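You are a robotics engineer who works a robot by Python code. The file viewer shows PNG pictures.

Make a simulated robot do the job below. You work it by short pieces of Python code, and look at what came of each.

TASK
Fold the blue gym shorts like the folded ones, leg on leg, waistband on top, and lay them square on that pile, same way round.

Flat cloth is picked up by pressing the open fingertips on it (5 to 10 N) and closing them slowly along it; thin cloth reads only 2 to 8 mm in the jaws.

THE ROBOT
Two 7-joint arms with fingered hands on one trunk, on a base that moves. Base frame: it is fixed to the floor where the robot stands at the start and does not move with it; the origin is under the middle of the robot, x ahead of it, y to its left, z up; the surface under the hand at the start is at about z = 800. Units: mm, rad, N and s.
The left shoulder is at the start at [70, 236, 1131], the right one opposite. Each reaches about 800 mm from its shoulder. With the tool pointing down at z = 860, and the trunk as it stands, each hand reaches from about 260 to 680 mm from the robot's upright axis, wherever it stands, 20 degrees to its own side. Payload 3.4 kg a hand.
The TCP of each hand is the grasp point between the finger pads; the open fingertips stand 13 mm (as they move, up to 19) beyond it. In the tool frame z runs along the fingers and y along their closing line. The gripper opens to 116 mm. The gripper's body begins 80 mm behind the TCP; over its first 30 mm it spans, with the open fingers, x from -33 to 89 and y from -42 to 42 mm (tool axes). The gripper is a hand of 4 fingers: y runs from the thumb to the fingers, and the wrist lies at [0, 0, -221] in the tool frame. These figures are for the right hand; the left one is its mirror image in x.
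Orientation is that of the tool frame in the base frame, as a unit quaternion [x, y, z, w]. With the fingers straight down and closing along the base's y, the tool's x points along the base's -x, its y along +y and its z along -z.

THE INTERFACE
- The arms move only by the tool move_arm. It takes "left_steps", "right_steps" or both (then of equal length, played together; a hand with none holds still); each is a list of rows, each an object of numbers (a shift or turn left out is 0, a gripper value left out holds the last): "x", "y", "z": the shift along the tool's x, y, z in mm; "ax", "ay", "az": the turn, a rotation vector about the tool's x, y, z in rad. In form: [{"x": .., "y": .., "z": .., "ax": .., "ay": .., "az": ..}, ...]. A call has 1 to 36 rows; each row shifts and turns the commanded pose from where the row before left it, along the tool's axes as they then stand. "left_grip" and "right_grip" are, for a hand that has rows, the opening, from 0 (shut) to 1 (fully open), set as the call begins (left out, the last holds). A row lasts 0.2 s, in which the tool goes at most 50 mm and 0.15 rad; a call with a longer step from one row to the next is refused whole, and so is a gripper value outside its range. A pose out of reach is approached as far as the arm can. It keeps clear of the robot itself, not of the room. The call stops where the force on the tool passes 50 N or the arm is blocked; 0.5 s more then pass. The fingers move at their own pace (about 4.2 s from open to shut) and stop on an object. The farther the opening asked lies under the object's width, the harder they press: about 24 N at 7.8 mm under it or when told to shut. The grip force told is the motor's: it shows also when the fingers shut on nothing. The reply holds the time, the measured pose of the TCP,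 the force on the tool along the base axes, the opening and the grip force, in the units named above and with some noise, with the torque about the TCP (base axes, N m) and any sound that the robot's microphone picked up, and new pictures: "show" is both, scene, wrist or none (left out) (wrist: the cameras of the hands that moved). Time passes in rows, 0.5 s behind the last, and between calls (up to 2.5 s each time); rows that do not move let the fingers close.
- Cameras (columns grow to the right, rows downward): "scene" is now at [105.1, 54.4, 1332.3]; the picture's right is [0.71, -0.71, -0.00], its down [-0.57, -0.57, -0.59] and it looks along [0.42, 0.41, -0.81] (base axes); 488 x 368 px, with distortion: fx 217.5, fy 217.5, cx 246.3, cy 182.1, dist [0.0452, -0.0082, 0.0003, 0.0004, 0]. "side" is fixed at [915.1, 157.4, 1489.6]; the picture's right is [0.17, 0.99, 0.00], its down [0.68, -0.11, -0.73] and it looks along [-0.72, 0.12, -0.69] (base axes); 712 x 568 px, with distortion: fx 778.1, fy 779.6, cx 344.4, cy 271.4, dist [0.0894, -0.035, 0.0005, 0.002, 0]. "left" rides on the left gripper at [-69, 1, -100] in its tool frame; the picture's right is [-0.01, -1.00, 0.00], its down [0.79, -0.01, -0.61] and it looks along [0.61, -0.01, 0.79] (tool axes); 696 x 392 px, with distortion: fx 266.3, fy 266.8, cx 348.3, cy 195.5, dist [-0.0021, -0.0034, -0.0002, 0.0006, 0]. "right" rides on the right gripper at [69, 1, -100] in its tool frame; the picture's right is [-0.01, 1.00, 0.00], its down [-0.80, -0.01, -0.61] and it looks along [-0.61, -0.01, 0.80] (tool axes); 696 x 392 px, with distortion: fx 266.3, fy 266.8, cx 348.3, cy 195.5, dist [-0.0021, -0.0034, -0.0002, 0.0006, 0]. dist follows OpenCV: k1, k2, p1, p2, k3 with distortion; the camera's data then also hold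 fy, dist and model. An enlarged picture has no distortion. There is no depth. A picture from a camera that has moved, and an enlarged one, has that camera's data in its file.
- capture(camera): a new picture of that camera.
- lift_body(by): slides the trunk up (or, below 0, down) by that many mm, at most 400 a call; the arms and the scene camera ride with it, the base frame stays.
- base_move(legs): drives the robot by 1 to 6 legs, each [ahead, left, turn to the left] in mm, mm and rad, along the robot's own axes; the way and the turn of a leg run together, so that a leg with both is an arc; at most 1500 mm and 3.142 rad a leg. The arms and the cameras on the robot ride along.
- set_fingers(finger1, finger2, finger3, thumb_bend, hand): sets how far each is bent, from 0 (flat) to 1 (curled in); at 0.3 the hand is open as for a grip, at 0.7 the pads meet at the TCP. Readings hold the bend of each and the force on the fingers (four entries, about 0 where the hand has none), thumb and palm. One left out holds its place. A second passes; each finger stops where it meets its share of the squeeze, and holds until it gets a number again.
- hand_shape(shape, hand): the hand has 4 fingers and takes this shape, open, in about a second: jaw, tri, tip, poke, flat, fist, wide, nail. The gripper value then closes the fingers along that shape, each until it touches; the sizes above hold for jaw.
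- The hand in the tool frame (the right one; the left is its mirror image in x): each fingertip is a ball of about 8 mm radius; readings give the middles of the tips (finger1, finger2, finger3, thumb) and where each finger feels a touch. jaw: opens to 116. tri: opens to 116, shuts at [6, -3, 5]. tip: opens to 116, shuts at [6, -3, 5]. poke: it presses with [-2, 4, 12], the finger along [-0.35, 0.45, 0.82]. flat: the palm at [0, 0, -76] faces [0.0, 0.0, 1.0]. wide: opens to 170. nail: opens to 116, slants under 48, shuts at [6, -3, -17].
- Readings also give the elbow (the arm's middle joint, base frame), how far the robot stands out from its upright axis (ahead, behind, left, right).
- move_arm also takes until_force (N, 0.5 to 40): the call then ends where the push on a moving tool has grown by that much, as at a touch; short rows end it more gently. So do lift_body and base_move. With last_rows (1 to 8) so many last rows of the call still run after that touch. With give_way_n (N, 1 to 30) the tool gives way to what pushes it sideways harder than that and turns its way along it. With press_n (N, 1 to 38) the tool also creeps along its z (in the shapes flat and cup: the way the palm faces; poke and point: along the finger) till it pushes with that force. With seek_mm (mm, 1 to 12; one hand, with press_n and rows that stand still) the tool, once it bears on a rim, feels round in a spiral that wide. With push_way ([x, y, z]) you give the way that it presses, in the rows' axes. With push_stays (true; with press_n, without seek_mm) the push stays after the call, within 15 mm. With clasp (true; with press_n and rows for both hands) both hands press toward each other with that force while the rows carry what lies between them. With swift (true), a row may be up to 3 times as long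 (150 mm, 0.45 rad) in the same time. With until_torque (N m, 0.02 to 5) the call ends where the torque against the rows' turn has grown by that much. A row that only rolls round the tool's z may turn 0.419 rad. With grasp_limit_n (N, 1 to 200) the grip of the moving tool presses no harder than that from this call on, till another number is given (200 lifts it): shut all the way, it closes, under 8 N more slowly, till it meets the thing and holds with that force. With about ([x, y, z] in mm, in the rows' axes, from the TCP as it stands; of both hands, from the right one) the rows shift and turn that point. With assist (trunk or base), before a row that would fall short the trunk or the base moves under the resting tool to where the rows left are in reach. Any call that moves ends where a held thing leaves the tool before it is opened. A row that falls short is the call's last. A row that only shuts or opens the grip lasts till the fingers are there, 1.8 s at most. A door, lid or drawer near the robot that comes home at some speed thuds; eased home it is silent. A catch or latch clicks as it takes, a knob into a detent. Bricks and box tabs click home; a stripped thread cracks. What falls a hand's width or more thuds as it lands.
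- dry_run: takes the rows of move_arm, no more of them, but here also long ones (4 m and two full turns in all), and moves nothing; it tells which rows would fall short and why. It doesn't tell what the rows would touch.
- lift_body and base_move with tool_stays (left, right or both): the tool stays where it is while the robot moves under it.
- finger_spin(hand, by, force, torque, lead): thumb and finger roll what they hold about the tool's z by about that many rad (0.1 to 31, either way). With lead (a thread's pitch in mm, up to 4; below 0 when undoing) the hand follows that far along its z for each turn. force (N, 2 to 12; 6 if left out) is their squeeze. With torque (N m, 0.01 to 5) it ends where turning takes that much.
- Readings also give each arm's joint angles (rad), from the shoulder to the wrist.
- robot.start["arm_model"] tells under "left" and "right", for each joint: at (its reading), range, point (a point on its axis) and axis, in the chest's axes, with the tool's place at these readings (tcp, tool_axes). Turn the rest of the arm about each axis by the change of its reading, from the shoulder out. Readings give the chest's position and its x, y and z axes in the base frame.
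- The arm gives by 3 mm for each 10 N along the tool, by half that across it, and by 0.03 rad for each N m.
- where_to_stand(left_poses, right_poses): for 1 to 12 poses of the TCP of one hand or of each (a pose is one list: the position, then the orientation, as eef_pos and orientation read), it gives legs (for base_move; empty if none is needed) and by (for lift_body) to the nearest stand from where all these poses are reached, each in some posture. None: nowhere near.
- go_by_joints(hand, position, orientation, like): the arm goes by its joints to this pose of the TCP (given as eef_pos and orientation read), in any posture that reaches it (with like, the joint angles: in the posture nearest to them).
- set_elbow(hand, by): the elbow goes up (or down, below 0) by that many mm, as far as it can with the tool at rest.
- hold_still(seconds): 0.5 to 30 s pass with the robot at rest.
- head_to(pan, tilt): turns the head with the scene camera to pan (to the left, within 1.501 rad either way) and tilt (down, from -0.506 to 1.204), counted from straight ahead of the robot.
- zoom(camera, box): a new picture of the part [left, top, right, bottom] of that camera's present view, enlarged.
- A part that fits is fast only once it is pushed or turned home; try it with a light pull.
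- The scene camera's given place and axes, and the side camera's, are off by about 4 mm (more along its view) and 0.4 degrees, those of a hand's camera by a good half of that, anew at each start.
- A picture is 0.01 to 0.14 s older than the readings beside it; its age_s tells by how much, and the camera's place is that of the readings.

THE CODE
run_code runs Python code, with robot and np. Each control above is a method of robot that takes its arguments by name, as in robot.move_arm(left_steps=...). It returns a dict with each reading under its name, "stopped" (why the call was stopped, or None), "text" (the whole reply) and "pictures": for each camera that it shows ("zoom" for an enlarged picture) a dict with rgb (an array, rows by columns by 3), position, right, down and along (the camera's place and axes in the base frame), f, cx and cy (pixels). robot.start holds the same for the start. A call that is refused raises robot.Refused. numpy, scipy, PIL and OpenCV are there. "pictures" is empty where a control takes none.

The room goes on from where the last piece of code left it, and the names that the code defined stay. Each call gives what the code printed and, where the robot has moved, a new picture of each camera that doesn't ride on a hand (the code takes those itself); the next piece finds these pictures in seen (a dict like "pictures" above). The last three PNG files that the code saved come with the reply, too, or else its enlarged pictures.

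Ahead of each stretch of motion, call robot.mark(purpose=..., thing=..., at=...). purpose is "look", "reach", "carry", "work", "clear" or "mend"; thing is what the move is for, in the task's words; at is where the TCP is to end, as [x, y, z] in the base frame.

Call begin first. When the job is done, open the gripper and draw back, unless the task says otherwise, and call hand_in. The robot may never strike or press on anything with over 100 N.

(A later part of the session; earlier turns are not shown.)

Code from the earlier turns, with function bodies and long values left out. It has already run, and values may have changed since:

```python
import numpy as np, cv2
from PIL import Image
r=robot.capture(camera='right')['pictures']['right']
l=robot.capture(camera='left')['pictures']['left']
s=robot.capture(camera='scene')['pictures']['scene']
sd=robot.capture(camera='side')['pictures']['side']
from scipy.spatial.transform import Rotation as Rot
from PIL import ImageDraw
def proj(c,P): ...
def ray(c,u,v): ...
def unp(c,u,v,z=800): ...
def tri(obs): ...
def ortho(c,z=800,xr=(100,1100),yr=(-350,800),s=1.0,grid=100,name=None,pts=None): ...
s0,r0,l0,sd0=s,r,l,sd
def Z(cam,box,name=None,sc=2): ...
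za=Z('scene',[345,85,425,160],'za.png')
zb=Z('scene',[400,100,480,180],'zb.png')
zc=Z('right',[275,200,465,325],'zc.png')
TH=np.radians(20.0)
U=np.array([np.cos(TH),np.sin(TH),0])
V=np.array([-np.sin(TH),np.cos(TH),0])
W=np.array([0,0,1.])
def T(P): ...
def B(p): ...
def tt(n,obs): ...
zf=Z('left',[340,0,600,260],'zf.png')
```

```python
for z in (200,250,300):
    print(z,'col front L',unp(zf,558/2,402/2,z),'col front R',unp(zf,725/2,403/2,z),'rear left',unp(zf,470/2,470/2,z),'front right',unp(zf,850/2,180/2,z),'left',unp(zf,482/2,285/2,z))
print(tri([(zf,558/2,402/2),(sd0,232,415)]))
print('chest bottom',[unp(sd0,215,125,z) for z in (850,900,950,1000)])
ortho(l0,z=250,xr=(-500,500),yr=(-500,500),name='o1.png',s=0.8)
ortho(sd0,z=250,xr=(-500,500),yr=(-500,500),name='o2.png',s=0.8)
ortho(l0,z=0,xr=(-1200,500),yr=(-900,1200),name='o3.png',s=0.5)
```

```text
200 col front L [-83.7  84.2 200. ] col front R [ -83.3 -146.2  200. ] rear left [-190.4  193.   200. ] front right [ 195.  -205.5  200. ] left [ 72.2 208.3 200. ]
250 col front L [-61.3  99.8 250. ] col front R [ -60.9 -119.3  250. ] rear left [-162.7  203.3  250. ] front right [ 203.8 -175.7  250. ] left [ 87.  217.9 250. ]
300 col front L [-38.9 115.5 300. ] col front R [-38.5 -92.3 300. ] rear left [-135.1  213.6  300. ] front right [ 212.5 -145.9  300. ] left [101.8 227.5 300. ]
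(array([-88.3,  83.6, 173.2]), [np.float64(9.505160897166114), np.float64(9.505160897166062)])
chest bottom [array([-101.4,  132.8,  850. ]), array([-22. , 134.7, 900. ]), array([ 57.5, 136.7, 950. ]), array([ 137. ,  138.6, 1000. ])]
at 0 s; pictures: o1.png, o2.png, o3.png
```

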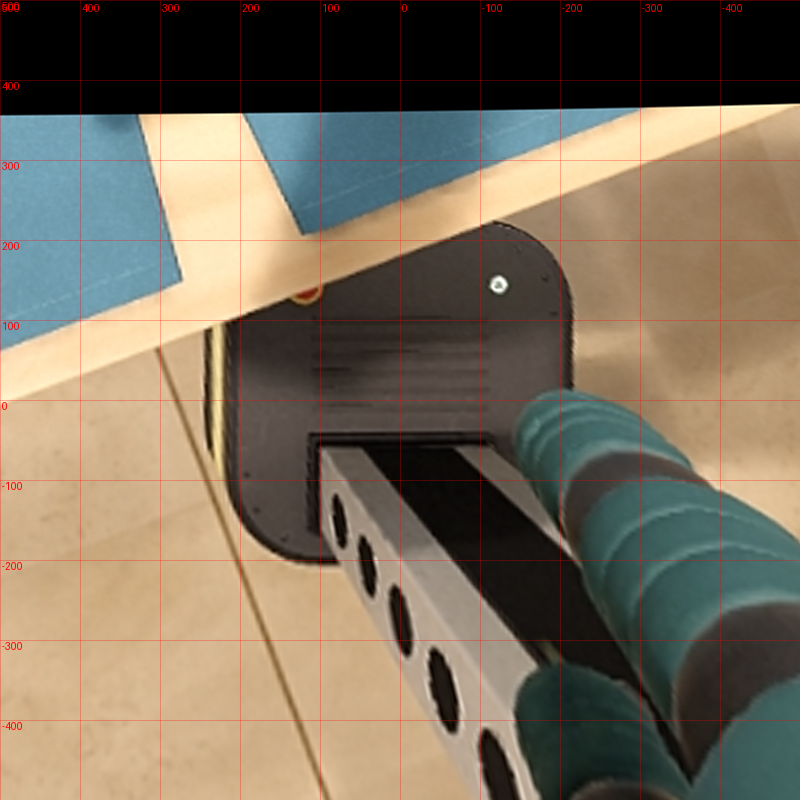

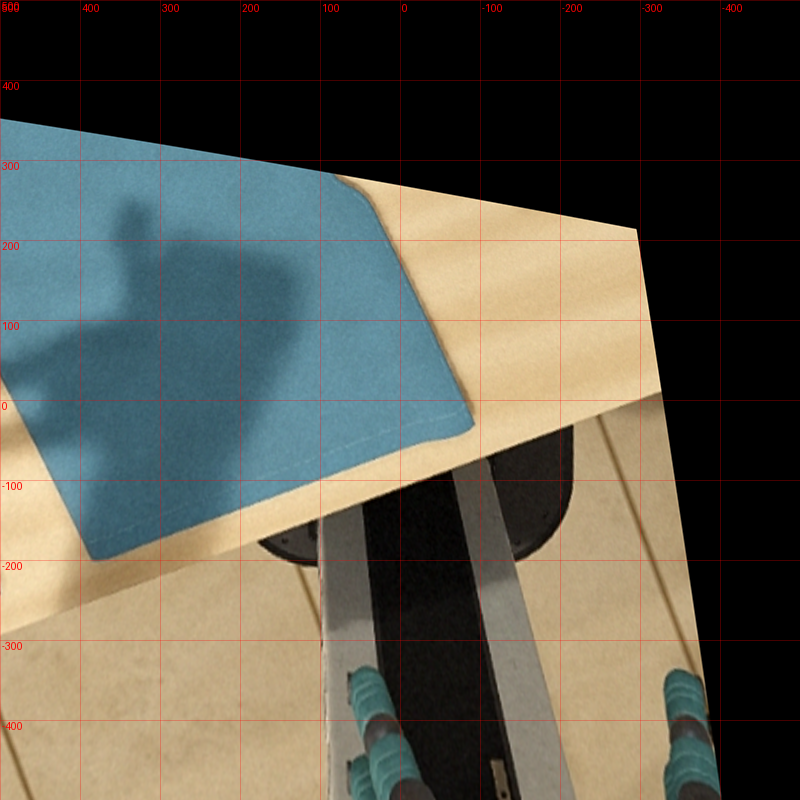

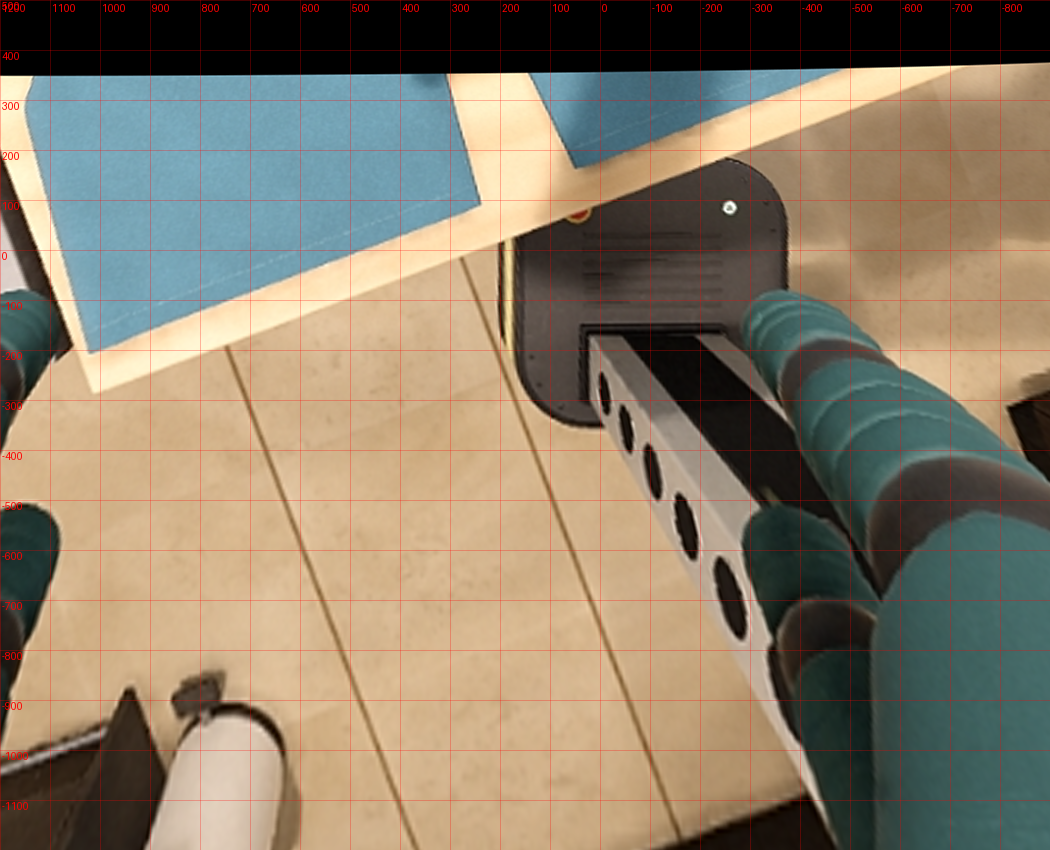

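```python
AM=robot.start['arm_model']
from scipy.optimize import least_squares
def FK(h,q):
    m=AM[h];R=np.eye(3);t=np.zeros(3);pts=[]
    for i in range(7):
        p=np.array(m['point'][i]);a=np.array(m['axis'][i]);a=a/np.linalg.norm(a)
        pts.append(R@p+t)
        Ri=Rot.from_rotvec(a*(q[i]-m['at'][i])).as_matrix()
        t=t+R@(p-Ri@p);R=R@Ri
    return R@np.array(m['tcp'])+t,R@np.array(m['tool_axes']).T,np.array(pts)
st=robot.start
def pose(st,h): return np.array(st[h+'_eef_pos'],float),Rot.from_quat(st[h+'_orientation'])
def Rz(a): return Rot.from_rotvec([0,0,a])
R0=Rot.from_quat([0,1,0,0])
def ori(yaw,tu=0,tv=0):
    # yaw deg: 0 = closing along v ; tu: fingers lean to +u, tv: fingers lean to +v
    return Rot.from_rotvec(np.radians(tv)*U-np.radians(tu)*V)*Rz(TH+np.radians(yaw))*R0
def rows(start,wps):
    p,R=start;out=[]
    for q,S in wps:
        d=R.inv().apply(np.array(q)-p);a=(R.inv()*S).as_rotvec()
        out.append(dict(x=float(d[0]),y=float(d[1]),z=float(d[2]),ax=float(a[0]),ay=float(a[1]),az=float(a[2])));p,R=np.array(q),S
    return out
def basesd(b):
    # clearance of base (u,v,phi) to table legs
    out=[]
    for leg in [(392,-366),(392,486)]:
        d=np.array(leg)-np.array(b[:2]);c,s_=np.cos(np.radians(b[2])),np.sin(np.radians(b[2]))
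        e=np.abs([c*d[0]+s_*d[1],-s_*d[0]+c*d[1]])-160
        out.append(np.linalg.norm(np.maximum(e,0))-100-22)
    return np.array(out)
def virt(b,P,R,st,dz=0):
    # pose in world for hypothetical base b=(u,v,phi) -> equivalent pose for the present base
    x,y,hd=st['robot x, y, heading']
    o=B([b[0],b[1],0]);Q=Rz(hd-(TH+np.radians(b[2])))
    return Q.apply(P-o)+np.array([x,y,-dz]),Q*R
def test(seq,st,dz=0):
    L=[virt(b,B(l),Rl,st,dz) for b,l,Rl,r_,Rr in seq];Rr_=[virt(b,B(r_),Rr,st,dz) for b,l,Rl,r_,Rr in seq]
    return robot.dry_run(left_steps=rows(pose(st,'left'),L),right_steps=rows(pose(st,'right'),Rr_))
for b0,b1 in [((130,260,35),(130,-60,35)),((150,230,25),(150,-40,25)),((200,190,20),(200,-30,20))]:
    seq=[(b0,(412,470,900),ori(0),(845,360,900),ori(0)),(b0,(412,470,812),ori(0),(845,360,812),ori(0)),(b0,(412,380,930),ori(0),(845,320,900),ori(0)),
     (b1,(412,380-b0[1]+b1[1],930),ori(0),(845,320-b0[1]+b1[1],900),ori(0)),(b1,(412,-27,825),ori(0,0,20),(845,74,825),ori(0,0,20))]
    o=test(seq,st);print(b0,basesd(b0),basesd(b1),o['text'])
print(o.keys())
```

```text
(130, 260, 35) [381.1  62.2] [118.9 270.5] left hand would fall short: row 1, 2, 3, 4, 5 (row 1: joint 1, 2 at its end (1 is at the shoulder); short by 66.0 mm and 0.087 rad; no clear posture reaches the last pose from here; it does with the base -100.0 mm ahead and 0.0 to the left; it does with the tool turned by [-0.209, 0.157, 0.0] rad about the base axes; with assist the robot looks for a place from which the rows are in reach)
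right hand would fall short: row 2 (row 2: the arm is stretched; short by 44.0 mm and 0.0 rad; another posture of the arm reaches the last pose; with assist the robot looks for a place from which the rows are in reach)
left fingertips at the last pose, as now bent (base frame): [[300.0, -91.0, 843.0], [269.0, -70.0, 843.0], [198.0, -171.0, 797.0], [230.0, -193.0, 797.0]]
right fingertips at the last pose, as now bent (base frame): [[682.0, -234.0, 843.0], [713.0, -256.0, 843.0], [643.0, -358.0, 798.0], [611.0, -336.0, 798.0]]
(150, 230, 25) [360.4  45.5] [115.7 232. ] left hand would fall short: row 2, 3, 4, 5 (row 2: joint 1, 2 at its end (1 is at the shoulder); short by 19.0 mm and 0.0 rad; another posture of the arm reaches the last pose; with assist the robot looks for a place from which the rows are in reach)
right hand would fall short: row 1, 2, 3, 4, 5 (row 1: the arm is stretched; short by 74.0 mm and 0.087 rad; the last pose is in reach with the trunk moved by -50.0 mm; with assist the robot looks for a place from which the rows are in reach)
left fingertips at the last pose, as now bent (base frame): [[285.0, -47.0, 843.0], [251.0, -31.0, 843.0], [199.0, -144.0, 797.0], [233.0, -160.0, 797.0]]
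right fingertips at the last pose, as now bent (base frame): [[686.0, -122.0, 843.0], [721.0, -138.0, 843.0], [668.0, -250.0, 798.0], [634.0, -234.0, 798.0]]
(200, 190, 20) [306.1  10.5] [ 99.4 203.5] left hand would fall short: row 1, 2, 3, 4, 5 (row 1: joint 4 at its end (1 is at the shoulder); short by 87.0 mm and 0.105 rad; another posture of the arm reaches the last pose; with assist the robot looks for a place from which the rows are in reach)
right hand would fall short: row 1, 2, 3, 4, 5 (row 1: the arm is stretched; short by 77.0 mm and 0.087 rad; another posture of the arm reaches the last pose; with assist the robot looks for a place from which the rows are in reach)
left fingertips at the last pose, as now bent (base frame): [[238.0, -14.0, 843.0], [202.0, -2.0, 843.0], [160.0, -118.0, 797.0], [196.0, -131.0, 798.0]]
right fingertips at the last pose, as now bent (base frame): [[644.0, -54.0, 843.0], [679.0, -67.0, 843.0], [637.0, -183.0, 798.0], [602.0, -170.0, 798.0]]
dict_keys(['stopped', 'text', 'left hand would fall short', 'right hand would fall short', 'left fingertips at the last pose, as now bent (base frame)', 'right fingertips at the last pose, as now bent (base frame)', 'pictures'])
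at 0 s; pictures: scene, side
```

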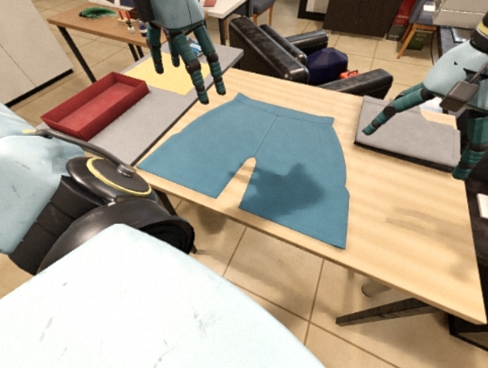

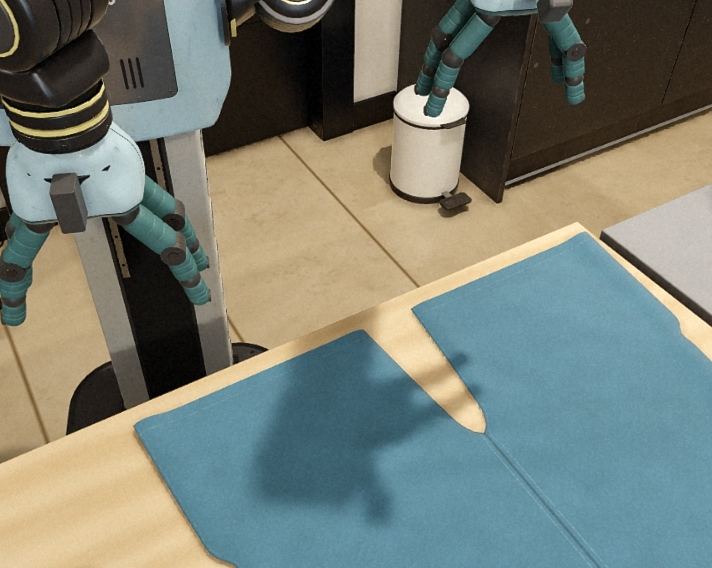

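```python
def IK(h,P,R,q0,w=0.0):
    rg=np.array(AM[h]['range']);lo,hi=rg[:,0]+0.04,rg[:,1]-0.04
    def f(q):
        p,M,_=FK(h,q)
        return np.r_[p-P,200*Rot.from_matrix(M.T@R.as_matrix()).as_rotvec(),0.5*(q-q0)]
    o=least_squares(f,np.clip(q0,lo+1e-3,hi-1e-3),bounds=(lo,hi),max_nfev=40)
    return o.x,np.linalg.norm(o.fun[:6])
import time
t0=time.time()
def reachmap(h,zc):
    m=AM[h];rg=np.array(m['range'])
    rng=np.random.default_rng(0);N=3000000
    q=rng.uniform(rg[:4,0]+0.05,rg[:4,1]-0.05,(N,4))
    w=np.tile(np.array(m['point'][5]),(N,1));e=np.tile(np.array(m['point'][3]),(N,1))
    for i in (3,2,1,0):
        a=np.array(m['axis'][i]);a/=np.linalg.norm(a);p=np.array(m['point'][i])
        R=Rot.from_rotvec(np.outer(q[:,i]-m['at'][i],a));w=R.apply(w-p)+p
        if i<3:e=R.apply(e-p)+p
    return q,w,e
RM={h:reachmap(h,0) for h in ('left',)}
q,w,e=RM['left']
fore=(w-e);fore/=np.linalg.norm(fore,axis=1)[:,None]
ok6=np.arccos(-fore[:,2])<1.95
for dz in (-60,0,60):
    zc=812+221-1131-dz
    m=ok6&(abs(w[:,2]-zc)<12)
    print('trunk',dz)
    for x in range(680,80,-40):
        print('%4d'%x,' '.join('%3d'%min(999,np.sum((abs(w[m,0]-x)<15)&(abs(w[m,1]-y)<15))) for y in range(600,-301,-50)))
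    print('    ',' '.join('%3d'%(y/10) for y in range(600,-301,-50)))
print(time.time()-t0)
```

```text
trunk -60
 680   0   0   0   0   0   0   0   0   0   0   0   0   0   0   0   0   0   0   0
 640   0   0   0   0  14  98 148 154 161 120  66   0   0   0   0   0   0   0   0
 600   0   0  18 179 112  87  72  46  61  37  36  92  60   0   0   0   0   0   0
 560   0 111 128  67  78  60  49  40  36  36  39  32  38  51   0   0   0   0   0
 520 181 116 103  84  64  32  36  36  28  23  26  31  28  36  19   0   0   0   0
 480 138 133 106  98  74  40  34  43  30  23  27  21  22  31  37   3   0   0   0
 440 152 135 115 133  76  62  53  44  39  30  30  28  21  27  23  11   0   0   0
 400 195 192 195 160 146  82 102  60  55  35  38  27  33  29  25  24   0   0   0
 360 165 147 126 113 162 183 104  78  70  43  45  35  28  29  27  26   0   0   0
 320 147 119 142 126 119 145 232 100  74  59  59  48  39  30  23  17   0   0   0
 280 102  99 103 122 127  55   0   0   0   1  48  46  35  31  25  22   0   0   0
 240 100  97 123 113  36   0   0   0   0   0   0  50  43  33  29  16   0   0   0
 200  84  96  95  97   0   0   0   0   0   0   0   3  58  45  26  10   0   0   0
 160  86  85  88   8   0   0   0   0   0   0   0   0  39  36  24   6   0   0   0
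 120  83  45  51   0   0   0   0   0   0   0   0   0  18  40  26   1   0   0   0
      60  55  50  45  40  35  30  25  20  15  10   5   0  -5 -10 -15 -20 -25 -30
trunk 0
 680   0   0   0   0   0   0   0   0   0   0   0   0   0   0   0   0   0   0   0
 640   0   0   0   0   0  54 109 141 137  86  15   0   0   0   0   0   0   0   0
 600   0   0   0 148 167 108  78  61  62  53  60 107  29   0   0   0   0   0   0
 560   0  42 186  98  80  70  56  50  25  32  36  45  47  44   0   0   0   0   0
 520  92 137  88  81  74  68  46  41  34  33  35  43  34  47  21   0   0   0   0
 480 145 111 105 113  67  52  46  30  35  32  18  26  38  26  37   1   0   0   0
 440 147 134 121 111  65  69  71  36  49  25  24  21  30  35  32  17   0   0   0
 400 172 171 181 168 104  93  77  55  47  41  29  33  38  31  34  19   0   0   0
 360 205 150 148 169 210 133  79  84  63  49  36  34  37  26  26  21   0   0   0
 320 148 146 132 125 108 164 188  99  74  52  54  43  34  33  31  17   1   0   0
 280 133 143 140 132 114 120  76   3   7  45  58  54  34  34  23  17   0   0   0
 240 114 129 137 121 130   2   0   0   0   0  15  64  35  31  28  25   0   0   0
 200 121 126 128 143   3   0   0   0   0   0   0  34  48  28  29  24   0   0   0
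 160 117 104 130 124   0   0   0   0   0   0   0   2  58  32  30  13   0   0   0
 120  83  96  94  53   0   0   0   0   0   0   0   0  45  37  18   5   0   0   0
      60  55  50  45  40  35  30  25  20  15  10   5   0  -5 -10 -15 -20 -25 -30
trunk 60
 680   0   0   0   0   0   0   0   0   0   0   0   0   0   0   0   0   0   0   0
 640   0   0   0   0   0   0   4  39  45   0   0   0   0   0   0   0   0   0   0
 600   0   0   0  17 159 172  96 101  83  83 120  64   0   0   0   0   0   0   0
 560   0   0 142 127  86  91  53  44  42  26  45  45  62  10   0   0   0   0   0
 520   0 198  95  85  82  58  52  35  41  38  44  34  31  52   7   0   0   0   0
 480 229  91  86  77  65  53  52  42  35  40  30  29  42  35  35   0   0   0   0
 440 107 101  97  69  80  61  59  40  45  32  43  42  41  30  30   7   0   0   0
 400 121 133 129 120  95  75  62  61  43  47  38  37  29  33  38  21   0   0   0
 360 213 215 191 227 130  95  99  64  61  47  45  42  38  33  24  25   0   0   0
 320 178 145 161 156 154 189 114 123  79  58  57  55  46  47  47  21   1   0   0
 280 181 175 169 137 161 179 234 132  98  85  60  58  44  43  28  21   0   0   0
 240 152 189 179 171 148 106  85  12   7  52  81  86  56  51  46  33   1   0   0
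 200 146 131 126 168 171  12   0   0   0   0  43  95  66  56  38  22   1   0   0
 160 151 159 161 176  83   0   0   0   0   0   0  96  80  52  34  29   0   0   0
 120 142 132 150 173  18   0   0   0   0   0   0  55  66  40  35  22   0   0   0
      60  55  50  45  40  35  30  25  20  15  10   5   0  -5 -10 -15 -20 -25 -30
9.29101848602295
at 0 s; pictures: none, as the robot has not moved
```

```python
def dr(h,wps,st=None):
    st=st or robot.start
    o=robot.dry_run(**{h+'_steps':rows(pose(st,h),wps)})
    k=h+' hand would fall short'
    return o.get(k,o['text'].split('\n')[0])
def dr2(L,R_,st=None):
    st=st or robot.start
    o=robot.dry_run(left_steps=rows(pose(st,'left'),L),right_steps=rows(pose(st,'right'),R_))
    return '\n'.join(x for x in o['text'].split('\n') if 'fingertips' not in x)
Rl=Rz(np.radians(-25))*R0
Rr=Rz(np.radians(-25))*R0
for x,y in [(300,0),(260,-60),(260,-110),(240,-140),(220,-100)]:
    print(x,y,dr2([([400,300,1000],Rl),([340,140,900],Rl),([340,140,812],Rl),([300,50,960],Rl),([x,y,950],Rl),([x,y,830],Rl)],
                  [([500,-100,1000],Rr),([600,-200,900],Rr),([600,-200,812],Rr),([600,-230,900],Rr),([600,-230,900],Rr),([600,-230,830],Rr)]))
for x,y in [(630,-236),(600,-100),(590,-50),(570,-20),(550,0)]:
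    print(x,y,np.hypot(x-70,y+236),dr('right',[([500,-50,1000],Rr),([x,y,900],Rr),([x,y,812],Rr)]))
```

```text
300 0 left hand would fall short: row 4, 5, 6 (row 4: joint 1, 2 at its end (1 is at the shoulder); short by 30.0 mm and 0.0 rad; another posture of the arm reaches the last pose; with assist the robot looks for a place from which the rows are in reach)
260 -60 left hand would fall short: row 4, 5, 6 (row 4: joint 1, 2 at its end (1 is at the shoulder); short by 30.0 mm and 0.0 rad; another posture of the arm reaches the last pose; with assist the robot looks for a place from which the rows are in reach)
260 -110 left hand would fall short: row 4, 5, 6 (row 4: joint 1, 2 at its end (1 is at the shoulder); short by 30.0 mm and 0.0 rad; another posture of the arm reaches the last pose; with assist the robot looks for a place from which the rows are in reach)
240 -140 left hand would fall short: row 4, 5, 6 (row 4: joint 1, 2 at its end (1 is at the shoulder); short by 30.0 mm and 0.0 rad; another posture of the arm reaches the last pose; with assist the robot looks for a place from which the rows are in reach)
220 -100 left hand would fall short: row 4, 5, 6 (row 4: joint 1, 2 at its end (1 is at the shoulder); short by 30.0 mm and 0.0 rad; another posture of the arm reaches the last pose; with assist the robot looks for a place from which the rows are in reach)
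630 -236 560.0 every row is in reach
600 -100 547.170905659283 every row is in reach
590 -50 552.2644294176478 every row is in reach
570 -20 544.6613626832732 every row is in reach
550 0 534.8794256652615 every row is in reach
at 0 s; pictures: scene, side
```

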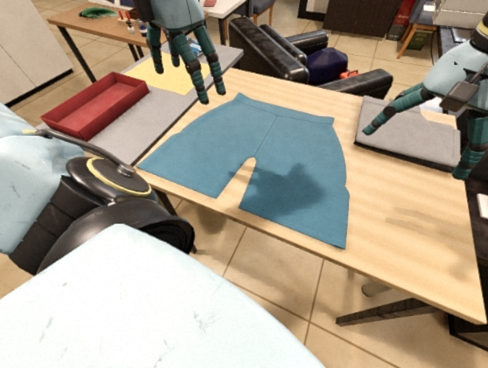

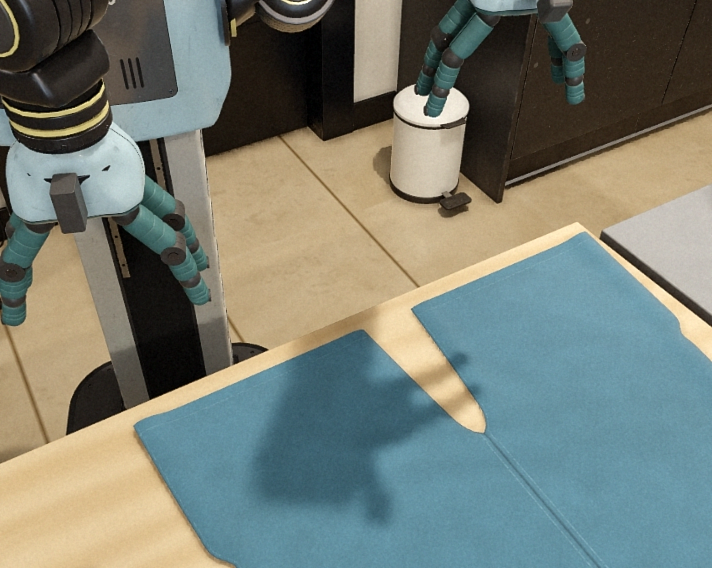

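```python
Rm=Rz(np.radians(25))*R0
for x,y in [(300,0),(260,60),(260,110),(240,140),(220,100),(220,60),(200,100)]:
    print(x,y,dr('right',[([400,-100,1000],Rm),([340,-140,900],Rm),([340,-140,812],Rm),([300,-50,960],Rm),([x,y,950],Rm),([x,y,830],Rm)]))
q=list(Rl.as_quat())
for x,y in [(300,0),(260,-60),(260,-110),(240,-140),(220,-100),(220,-60)]:
    o=robot.where_to_stand(left_poses=[[x,y,830]+q]);print(x,y,o['text'])
```

```text
300 0 every row is in reach
260 60 every row is in reach
260 110 every row is in reach
240 140 row 6 (row 6: the arm would meet the robot's body; short by 30.0 mm and 0.0 rad; another posture of the arm reaches the last pose; with assist the robot looks for a place from which the rows are in reach)
220 100 row 6 (row 6: the arm would meet the robot's body; short by 49.0 mm and 0.0 rad; another posture of the arm reaches the last pose; with assist the robot looks for a place from which the rows are in reach)
220 60 row 6 (row 6: the arm would meet the robot's body; short by 29.0 mm and 0.0 rad; another posture of the arm reaches the last pose; with assist the robot looks for a place from which the rows are in reach)
200 100 row 5, 6 (row 5: the arm would meet the robot's body; short by 30.0 mm and 0.0 rad; another posture of the arm reaches the last pose; with assist the robot looks for a place from which the rows are in reach)
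300 0 legs: []
by: 0.0
260 -60 legs: []
by: 0.0
260 -110 legs: []
by: 0.0
240 -140 legs: []
by: 0.0
220 -100 legs: []
by: 0.0
220 -60 legs: []
by: 0.0
at 0 s; pictures: scene, side
```

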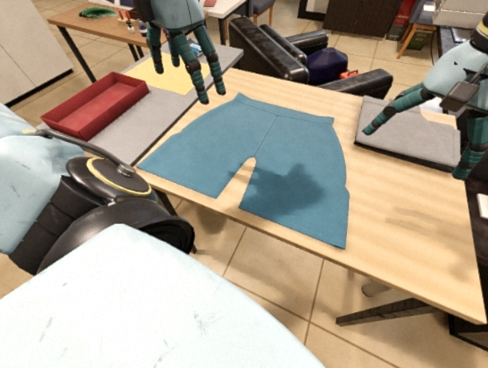

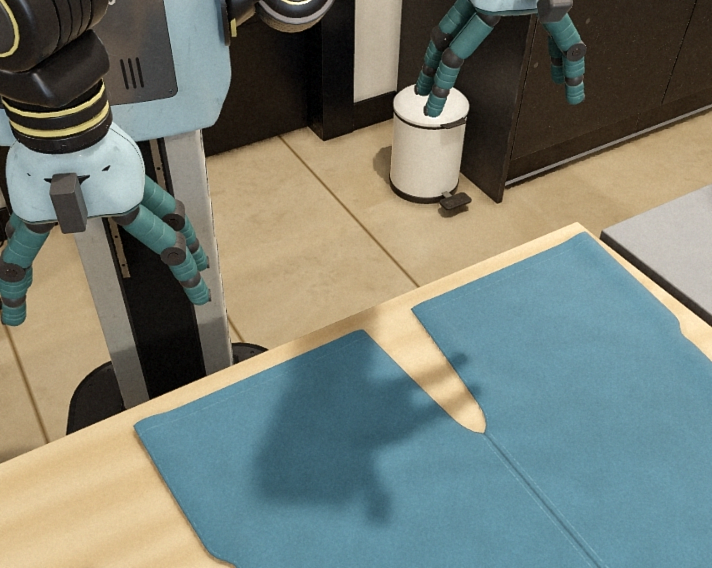

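```python
def rob(b,P,R,dz=0):
    o=B([b[0],b[1],0]);Q=Rz(-(TH+np.radians(b[2])))
    return Q.apply(B(P)-o)-np.array([0,0,dz]),Q*R
def mir(P,R):
    M=np.diag([1,-1,1.]);return M@P,Rot.from_matrix(M@R.as_matrix()@np.diag([1,-1,1.]))
for b0,S in [((165,220,25),210),((175,225,30),220),((150,230,25),210)]:
  b1=(b0[0],b0[1]-S,b0[2])
  print(b0,basesd(b0),basesd(b1))
  for dz in (-50,0,60):
    for tu in (0,-15):
        w=[rob(b0,(420,466,900),ori(0),dz),rob(b0,(420,466,812),ori(0),dz),rob(b0,(420,310,1000),ori(0,tu/2),dz),rob(b1,(420,30,900),ori(0,tu,0),dz),rob(b1,(420,-20,830),ori(0,tu,10),dz)]
        print(' near',dz,tu,w[2][0],w[-1][0],dr('right',[([400,-100,1000],Rm)]+[mir(*x) for x in w])[:90])
    for tu in (8,15):
        w=[rob(b0,(825,358,900),ori(0,tu),dz),rob(b0,(825,358,812),ori(0,tu),dz),rob(b0,(825,300,890),ori(0,tu,10),dz),rob(b1,(825,78,830),ori(0,tu,25),dz)]
        print(' far',dz,tu,w[1][0],w[-1][0],dr('right',w)[:90])
```

```text
(165, 220, 25) [345.   36.1] [154.7 180.9]
 near -50 0 [ 269.1  -26.2 1050. ] [ 218.4 -135.   880. ] row 6 (row 6: the arm would meet the robot's body; short by 54.0 mm and 0.105 rad; the las
 near -50 -15 [ 269.1  -26.2 1050. ] [ 218.4 -135.   880. ] every row is in reach
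 far -50 8 [ 656.5 -153.9  862. ] [ 626.9 -217.3  880. ] every row is in reach
 far -50 15 [ 656.5 -153.9  862. ] [ 626.9 -217.3  880. ] every row is in reach
 near 0 0 [ 269.1  -26.2 1000. ] [ 218.4 -135.   830. ] row 6 (row 6: the arm would meet the robot's body; short by 59.0 mm and 0.122 rad; another
 near 0 -15 [ 269.1  -26.2 1000. ] [ 218.4 -135.   830. ] every row is in reach
 far 0 8 [ 656.5 -153.9  812. ] [ 626.9 -217.3  830. ] every row is in reach
 far 0 15 [ 656.5 -153.9  812. ] [ 626.9 -217.3  830. ] every row is in reach
 near 60 0 [269.1 -26.2 940. ] [ 218.4 -135.   770. ] every row is in reach
 near 60 -15 [269.1 -26.2 940. ] [ 218.4 -135.   770. ] row 6 (row 6: the arm would meet the robot's body; short by 11.0 mm and 0.017 rad; the las
 far 60 8 [ 656.5 -153.9  752. ] [ 626.9 -217.3  770. ] row 2 (row 2: the arm is stretched; short by 22.0 mm and 0.0 rad; another posture of the a
 far 60 15 [ 656.5 -153.9  752. ] [ 626.9 -217.3  770. ] every row is in reach
(175, 225, 30) [338.3  36.4] [147.8 184.6]
 near -50 0 [ 254.7  -48.9 1050. ] [ 199.7 -144.2  880. ] row 6 (row 6: the arm would meet the robot's body; short by 58.0 mm and 0.122 rad; no clea
 near -50 -15 [ 254.7  -48.9 1050. ] [ 199.7 -144.2  880. ] row 6 (row 6: joint 2, 7 at its end (1 is at the shoulder); short by 11.0 mm and 0.017 rad
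 far -50 8 [ 629.4 -209.8  862. ] [ 599.4 -261.8  880. ] every row is in reach
 far -50 15 [ 629.4 -209.8  862. ] [ 599.4 -261.8  880. ] every row is in reach
 near 0 0 [ 254.7  -48.9 1000. ] [ 199.7 -144.2  830. ] row 6 (row 6: the arm would meet the robot's body; short by 59.0 mm and 0.122 rad; no clea
 near 0 -15 [ 254.7  -48.9 1000. ] [ 199.7 -144.2  830. ] row 6 (row 6: the arm would meet the robot's body; short by 13.0 mm and 0.035 rad; no clea
 far 0 8 [ 629.4 -209.8  812. ] [ 599.4 -261.8  830. ] every row is in reach
 far 0 15 [ 629.4 -209.8  812. ] [ 599.4 -261.8  830. ] every row is in reach
 near 60 0 [254.7 -48.9 940. ] [ 199.7 -144.2  770. ] row 6 (row 6: the arm would meet the robot's body; short by 8.0 mm and 0.017 rad; no clear
 near 60 -15 [254.7 -48.9 940. ] [ 199.7 -144.2  770. ] row 6 (row 6: the arm would meet the robot's body; short by 24.0 mm and 0.052 rad; no clea
 far 60 8 [ 629.4 -209.8  752. ] [ 599.4 -261.8  770. ] every row is in reach
 far 60 15 [ 629.4 -209.8  752. ] [ 599.4 -261.8  770. ] every row is in reach
(150, 230, 25) [360.4  45.5] [170.1 180.1]
 near -50 0 [ 278.5  -41.6 1050. ] [ 227.8 -150.4  880. ] row 6 (row 6: the arm would meet the robot's body; short by 54.0 mm and 0.105 rad; another
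 near -50 -15 [ 278.5  -41.6 1050. ] [ 227.8 -150.4  880. ] row 6 (row 6: joint 2 at its end (1 is at the shoulder); short by 8.0 mm and 0.017 rad; no
 far -50 8 [ 665.9 -169.3  862. ] [ 636.3 -232.7  880. ] every row is in reach
 far -50 15 [ 665.9 -169.3  862. ] [ 636.3 -232.7  880. ] every row is in reach
 near 0 0 [ 278.5  -41.6 1000. ] [ 227.8 -150.4  830. ] row 6 (row 6: the arm would meet the robot's body; short by 55.0 mm and 0.105 rad; another
 near 0 -15 [ 278.5  -41.6 1000. ] [ 227.8 -150.4  830. ] row 6 (row 6: joint 2 at its end (1 is at the shoulder); short by 11.0 mm and 0.017 rad; n
 far 0 8 [ 665.9 -169.3  812. ] [ 636.3 -232.7  830. ] every row is in reach
 far 0 15 [ 665.9 -169.3  812. ] [ 636.3 -232.7  830. ] every row is in reach
 near 60 0 [278.5 -41.6 940. ] [ 227.8 -150.4  770. ] row 6 (row 6: the arm would meet the robot's body; short by 7.0 mm and 0.017 rad; the last
 near 60 -15 [278.5 -41.6 940. ] [ 227.8 -150.4  770. ] row 6 (row 6: the arm would meet the robot's body; short by 22.0 mm and 0.035 rad; no clea
 far 60 8 [ 665.9 -169.3  752. ] [ 636.3 -232.7  770. ] row 2 (row 2: the arm is stretched; short by 55.0 mm and 0.0 rad; another posture of the a
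 far 60 15 [ 665.9 -169.3  752. ] [ 636.3 -232.7  770. ] every row is in reach
at 0 s; pictures: scene, side
```

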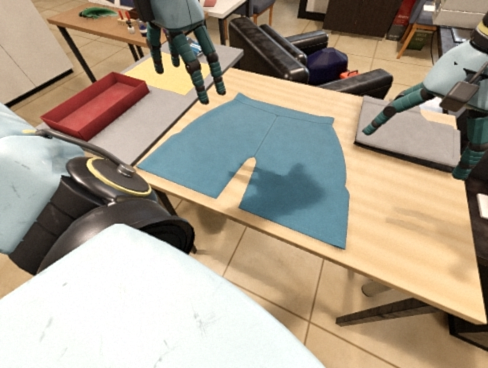

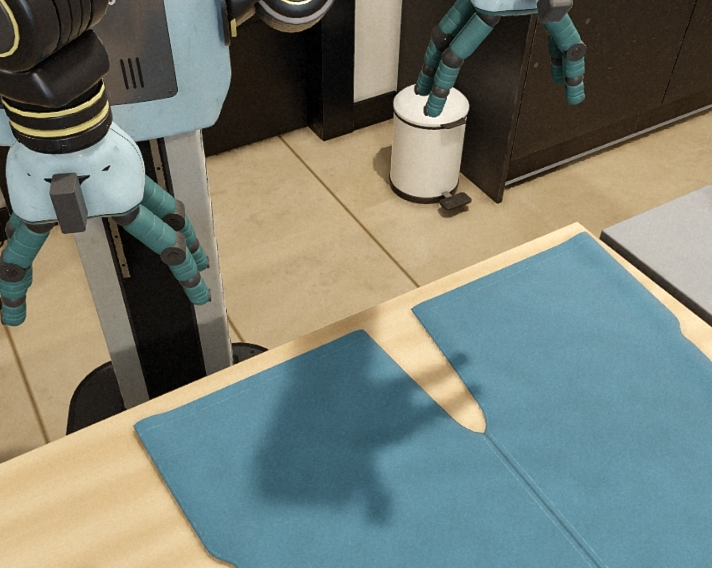

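```python
def IKr(h,b,P,R,q0,dz=0):
    p,S=rob(b,P,R,dz); return IK(h,p-np.array([2.2,1.9,1131.]),S,np.array(q0,float))
A=(178,212,27);A1=(178,22,27);A2=(156,-48,19);C=(290,-45,0)
np.set_printoptions(precision=2,suppress=True)
for name,q0 in [('main',[1.0,0.6,1.2,1.9,0.5,1.3,0.5]),('low',[0.3,0.6,0.8,1.9,0.5,1.8,0.5])]:
    q=q0;print(name)
    for b,P,R in [(A,(415,468,900),ori(0)),(A,(415,468,812),ori(0)),(A,(415,373,937),ori(0)),(A2,(415,-27,830),ori(0,0,10)),(C,(620,165,812),ori(90)),(C,(960,-110,1110),ori(90,45)),(C,(715,-110,880),ori(90,50))]:
        q,e=IKr('left',b,P,R,q);print(q,round(e,1),FK('left',q)[2][3].round())
for yaw in (90,-90):
    q=st['right_joint angles'];print('right',yaw)
    for b,P,R in [(A,(830,358,900),ori(0,6)),(A,(830,358,812),ori(0,6)),(A,(830,294,880),ori(0,6,15)),(A2,(830,74,830),ori(0,8,35)),(C,(620,-45,900),ori(yaw/2)),(C,(620,-45,812),ori(yaw)),(C,(960,-320,1110),ori(yaw,45)),(C,(715,-320,880),ori(yaw,50))]:
        q,e=IKr('right',b,P,R,q);print(q,round(e,1),FK('right',q)[2][3].round())
np.set_printoptions(precision=1,suppress=True)
```

```text
main
[ 2.47 -0.36  2.53  2.43  1.34  1.21  2.7 ] 158.6 [248. 153. 192.]
[ 2.04 -0.36  2.53  2.17  1.54  1.25  2.68] 159.5 [312. 153.  98.]
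[ 2.55 -0.36  2.53  2.47  1.22  1.37  2.76] 218.8 [232. 153. 205.]
[ 1.96 -0.36  2.53  2.47  1.69  1.54  2.38] 317.8 [319. 153.  78.]
[ 2.93  0.89  2.53  2.47  2.43 -0.13  2.96] 121.7 [124. 457. 152.]
[2.93 2.53 2.53 2.47 2.43 0.63 1.14] 346.8 [  42.  379. -232.]
[2.93 2.53 2.26 2.47 2.63 0.93 1.02] 144.7 [  36.  375. -234.]
low
[ 1.06  0.76 -1.12  2.33 -1.79  1.87 -0.59] 0.0 [262. 405. -93.]
[ 0.92  0.8  -1.29  2.26 -2.04  1.69 -0.67] 0.0 [ 240.  411. -121.]
[ 1.19  0.39 -1.19  2.28 -1.7   1.97 -0.25] 0.0 [316. 315. -86.]
[ 1.1  -0.06 -1.56  1.89 -2.01  1.91 -0.  ] 0.0 [ 310.  191. -121.]
[ 0.94  1.16 -1.29  2.34 -1.95  1.52  1.15] 0.0 [181. 474. -72.]
[ 1.75 -0.16 -1.33  0.82 -2.23  1.39  0.97] 0.0 [328. 163.  55.]
[ 1.45  0.04 -1.84  1.96 -2.59  1.72  1.98] 0.0 [339. 218. -41.]
right 90
[ 1.76  0.15 -2.2   0.69 -1.06  1.3   2.48] 0.0 [ 340. -256.   36.]
[ 1.57  0.09 -2.22  0.55 -1.08  1.18  2.44] 0.0 [ 342. -239.  -18.]
[ 1.85  0.62 -2.18  1.23 -1.11  0.97  2.49] 0.0 [ 300. -377.   50.]
[ 1.48  0.37 -1.89  0.82 -0.91  0.77  2.07] 0.0 [ 331. -312.  -33.]
[ 2.06  0.24 -2.    2.04 -1.25  1.11  2.4 ] 0.0 [ 313. -279.  117.]
[ 1.87  0.16 -2.14  1.98 -1.47  0.99  1.71] 0.0 [ 334. -258.   67.]
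[ 2.2   0.81 -2.05  1.48 -1.64  0.97  0.71] 0.0 [ 243. -419.  111.]
[ 2.03  1.56 -2.53  2.47 -2.82  0.9   1.38] 25.5 [  95. -511.  -13.]
right -90
[ 1.76  0.15 -2.2   0.69 -1.06  1.3   2.48] 0.0 [ 340. -256.   36.]
[ 1.57  0.09 -2.22  0.55 -1.08  1.18  2.44] 0.0 [ 342. -239.  -18.]
[ 1.85  0.62 -2.18  1.23 -1.11  0.97  2.49] 0.0 [ 300. -377.   50.]
[ 1.48  0.37 -1.89  0.82 -0.91  0.77  2.07] 0.0 [ 331. -312.  -33.]
[ 2.79 -0.36 -2.5   2.05  0.13  0.59  2.96] 4.4 [ 176. -125.  226.]
[ 2.24 -0.16 -2.42  1.98  2.17 -0.57  1.49] 0.0 [ 290. -176.  150.]
[ 2.38  0.71 -2.34  1.48  1.69 -0.82  0.71] 0.0 [ 233. -402.  146.]
[ 2.02  1.56 -2.53  2.47  0.29 -0.9   1.4 ] 25.5 [  96. -511.  -13.]
at 0 s; pictures: none, as the robot has not moved
```

```python
np.set_printoptions(precision=2,suppress=True)
q=[1.6,0.7,-1.7,2.2,-1.4,1.3,-0.6];QL=None
for b,P,R in [(A,(415,468,900),ori(0)),(A,(415,468,812),ori(0)),(A,(415,373,937),ori(0)),(A2,(415,-27,830),ori(0,0,10)),(C,(620,165,812),ori(90)),(C,(960,-110,1110),ori(90,45)),(C,(715,-110,880),ori(90,50))]:
    q,e=IKr('left',b,P,R,q);print(q,round(e,1),FK('left',q)[2][3].round())
    if QL is None: QL=q
q0=np.array(st['left_joint angles'])
for t in np.linspace(0,1,9):
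    p,M,pts=FK('left',q0+(QL-q0)*t);print(p.round()+[0,0,1131],M[:,2],pts[3].round())
def leg(b0,b1):
    d=np.array(b1[:2],float)-np.array(b0[:2],float);a0=np.radians(b0[2]);th=np.radians(b1[2]-b0[2])
    d=Rz(-a0-th/2).apply([d[0],d[1],0])[:2]
    k=1 if abs(th)<1e-6 else (th/2)/np.sin(th/2)
    return [float(d[0]*k),float(d[1]*k),float(th)]
def bnow(st):
    x,y,h=st['robot x, y, heading'];t=T([x,y,0]);return (t[0],t[1],np.degrees(h-TH))
print(bnow(st),leg(bnow(st),A))
np.set_printoptions(precision=1,suppress=True)
```

```text
[ 1.72  0.83 -1.75  2.33 -1.55  1.45 -0.55] 0.0 [272. 417.  26.]
[ 1.55  0.78 -1.91  2.26 -1.81  1.31 -0.53] 0.0 [281. 408. -13.]
[ 1.75  0.48 -1.62  2.28 -1.42  1.49 -0.26] 0.0 [319. 336.  47.]
[ 1.59 -0.12 -1.84  1.89 -1.62  1.48  0.11] 0.0 [336. 174.  -1.]
[ 1.58  1.15 -1.96  2.34 -1.84  1.3   1.23] 0.0 [205. 472.  -8.]
[ 1.91 -0.15 -1.65  0.82 -1.89  1.26  1.03] 0.0 [320. 165.  86.]
[ 1.71 -0.06 -2.    1.96 -2.38  1.57  2.19] 0.0 [338. 192.  27.]
[ 300.  399. 1122.] [ 0.  0. -1.] [  5. 452. 156.]
[ 308.  397. 1076.] [ 0.01 -0.12 -0.99] [ 11. 480. 109.]
[ 323.  374. 1033.] [ 0.   -0.22 -0.98] [ 32. 499.  65.]
[338. 332. 997.] [-0.02 -0.28 -0.96] [ 64. 508.  28.]
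[350. 281. 970.] [-0.05 -0.31 -0.95] [106. 507.   2.]
[354. 226. 950.] [-0.08 -0.29 -0.95] [151. 496. -12.]
[349. 176. 934.] [-0.09 -0.22 -0.97] [197. 477. -12.]
[337. 139. 918.] [-0.06 -0.12 -0.99] [239. 450.   2.]
[325. 119. 900.] [-0. -0. -1.] [272. 417.  26.]
(np.float64(-0.32405636279970473), np.float64(2.033466860740304), np.float64(-19.828112661460754)) [196.5319548689826, 204.03363924868827, 0.8173047484373348]
at 0 s; pictures: none, as the robot has not moved
```

```python
def brief(o):
    print('stopped',o['stopped'],'t',o['t'],'base',np.round(bnow(o),1),'chest z',o['chest position'][2])
    for h in ('left','right'):
        p,R=pose(o,h);M=R.as_matrix()
        print(h,T(p),'z',np.round(T(M[:,2])*100),'y',np.round(T(M[:,1])*100),'F',T(o[h+'_force']),'w',o[h+'_gripper_width'],'gf',o[h+'_finger_force'],'ff',o[h+'_finger forces'],'q',o[h+'_joint angles'])
    for k in o:
        if 'sound' in k or 'heard' in k or 'touch' in k: print(k,o[k])
robot.mark(purpose='reach',thing='blue gym shorts, left side edge',at=[float(x) for x in B([415,468,812])])
o=robot.base_move(legs=[leg(bnow(st),A)]);brief(o)
o=robot.head_to(pan=-0.25,tilt=0.98);brief(o)
st=o;s1=o['pictures']['scene']
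Image.fromarray(s1['rgb']).resize((1464,1104),Image.LANCZOS).save('s.png')
def orthoT(c,z=803,ur=(300,1100),vr=(-450,600),s=1.0,grid=100,name=None,pts=None):
    c2=dict(c)
    for k in ('position','right','down','along'): c2[k]=T(c[k])
    return ortho(c2,z,ur,vr,s,grid,name,pts)
orthoT(s1,name='o1.png')
```

```text
stopped None t 3.2 base [184.3 208.3  26. ] chest z 1131.0
left [ 278.8  702.4 1119.7] z [   0.   -0. -100.] y [-44.  90.  -0.] F [-0.6  0.1 -0.3] w 115.9 gf 0.1 ff [0.0, 0.1, 0.0, 0.1, 0.0, 0.1] q [0.555, 2.236, -0.182, 2.028, -0.86, 1.695, -1.318]
right [ 583.4  461.  1082.4] z [   0.   -0. -100.] y [-44.  90.  -0.] F [ 0.1 -0.6  0. ] w 115.9 gf 0.1 ff [0.0, 0.0, 0.0, 0.1, 0.0, 0.0] q [2.246, -0.054, -1.981, 1.107, -0.78, 1.543, 2.571]
stopped None t 4.9 base [184.3 208.4  26. ] chest z 1131.0
left [ 278.9  703.1 1119.4] z [   0.   -0. -100.] y [-44.  90.  -0.] F [-0.3 -0.1 -0.3] w 115.9 gf 0.1 ff [0.1, 0.0, 0.1, 0.0, 0.1, 0.1] q [0.555, 2.236, -0.182, 2.028, -0.862, 1.695, -1.319]
right [ 583.4  461.6 1082.1] z [   0.   -0. -100.] y [-44.  90.  -0.] F [-0.4 -0.6  0.4] w 115.9 gf 0.1 ff [0.1, 0.0, 0.1, 0.1, 0.1, 0.0] q [2.246, -0.054, -1.981, 1.105, -0.78, 1.545, 2.571]
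at 5 s; pictures: scene, side, s.png, o1.png
```

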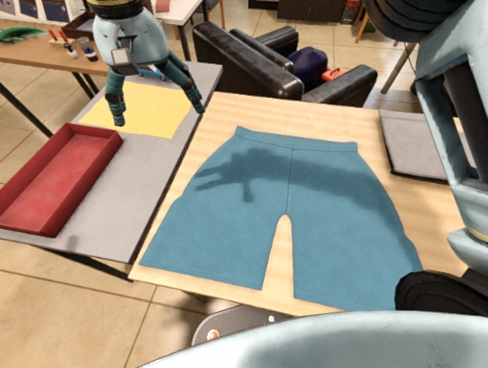

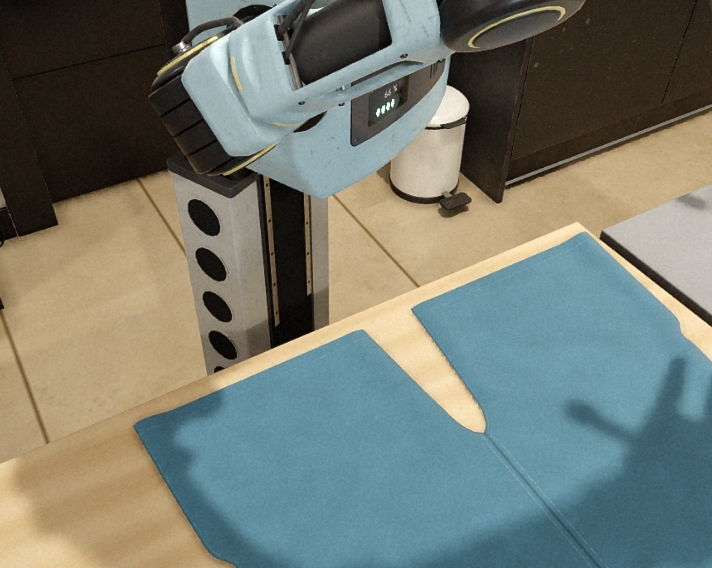

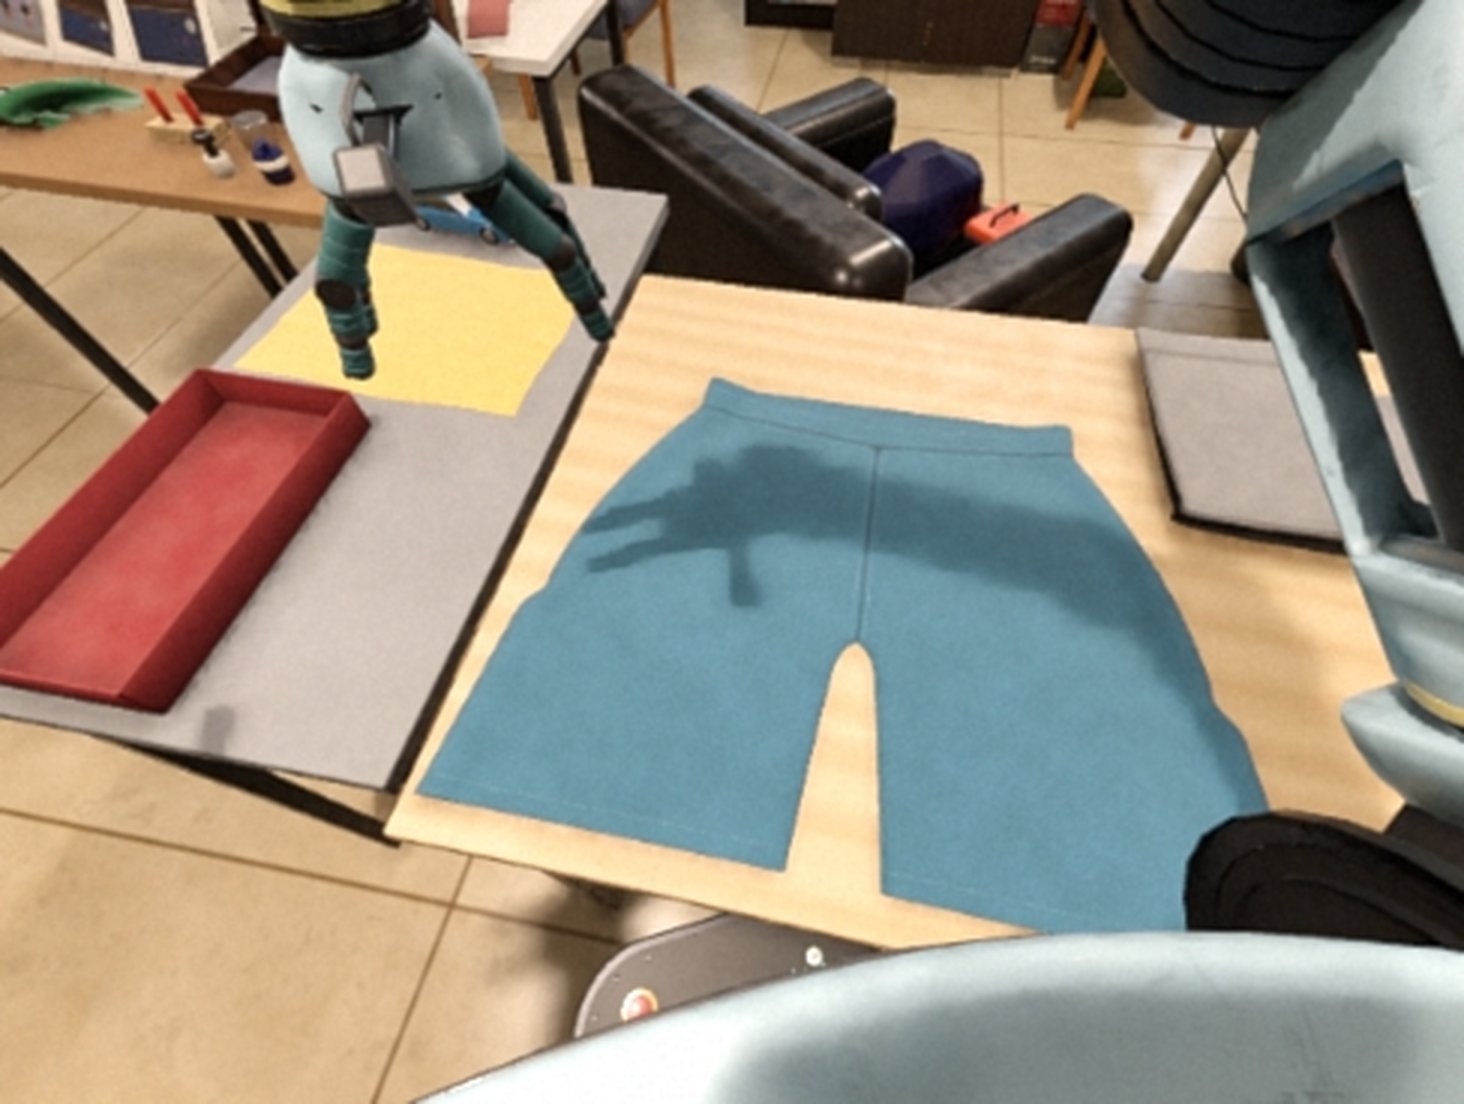

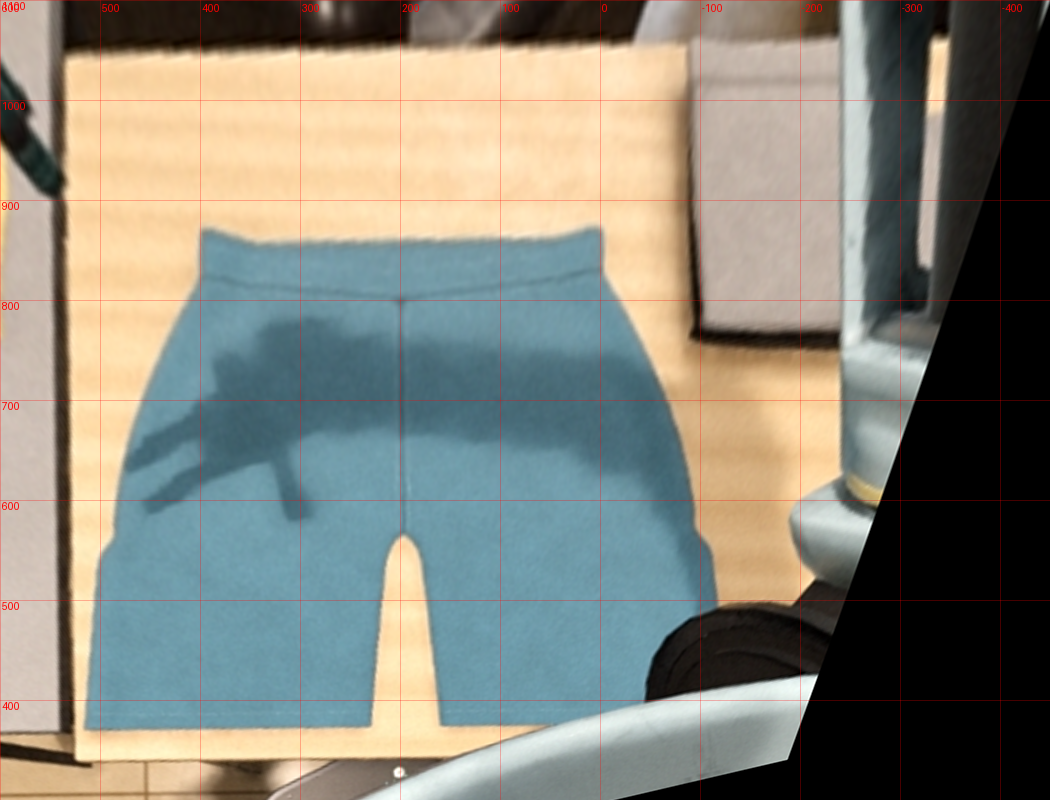

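```python
zg=Z('scene',[370,95,488,195],'zg.png')
zh=Z('scene',[215,110,305,175],'zh.png')
r1=robot.capture(camera='right')['pictures']['right']
orthoT(r1,name='o2.png')
```

```text
at 5 s; pictures: zg.png, zh.png, o2.png
```

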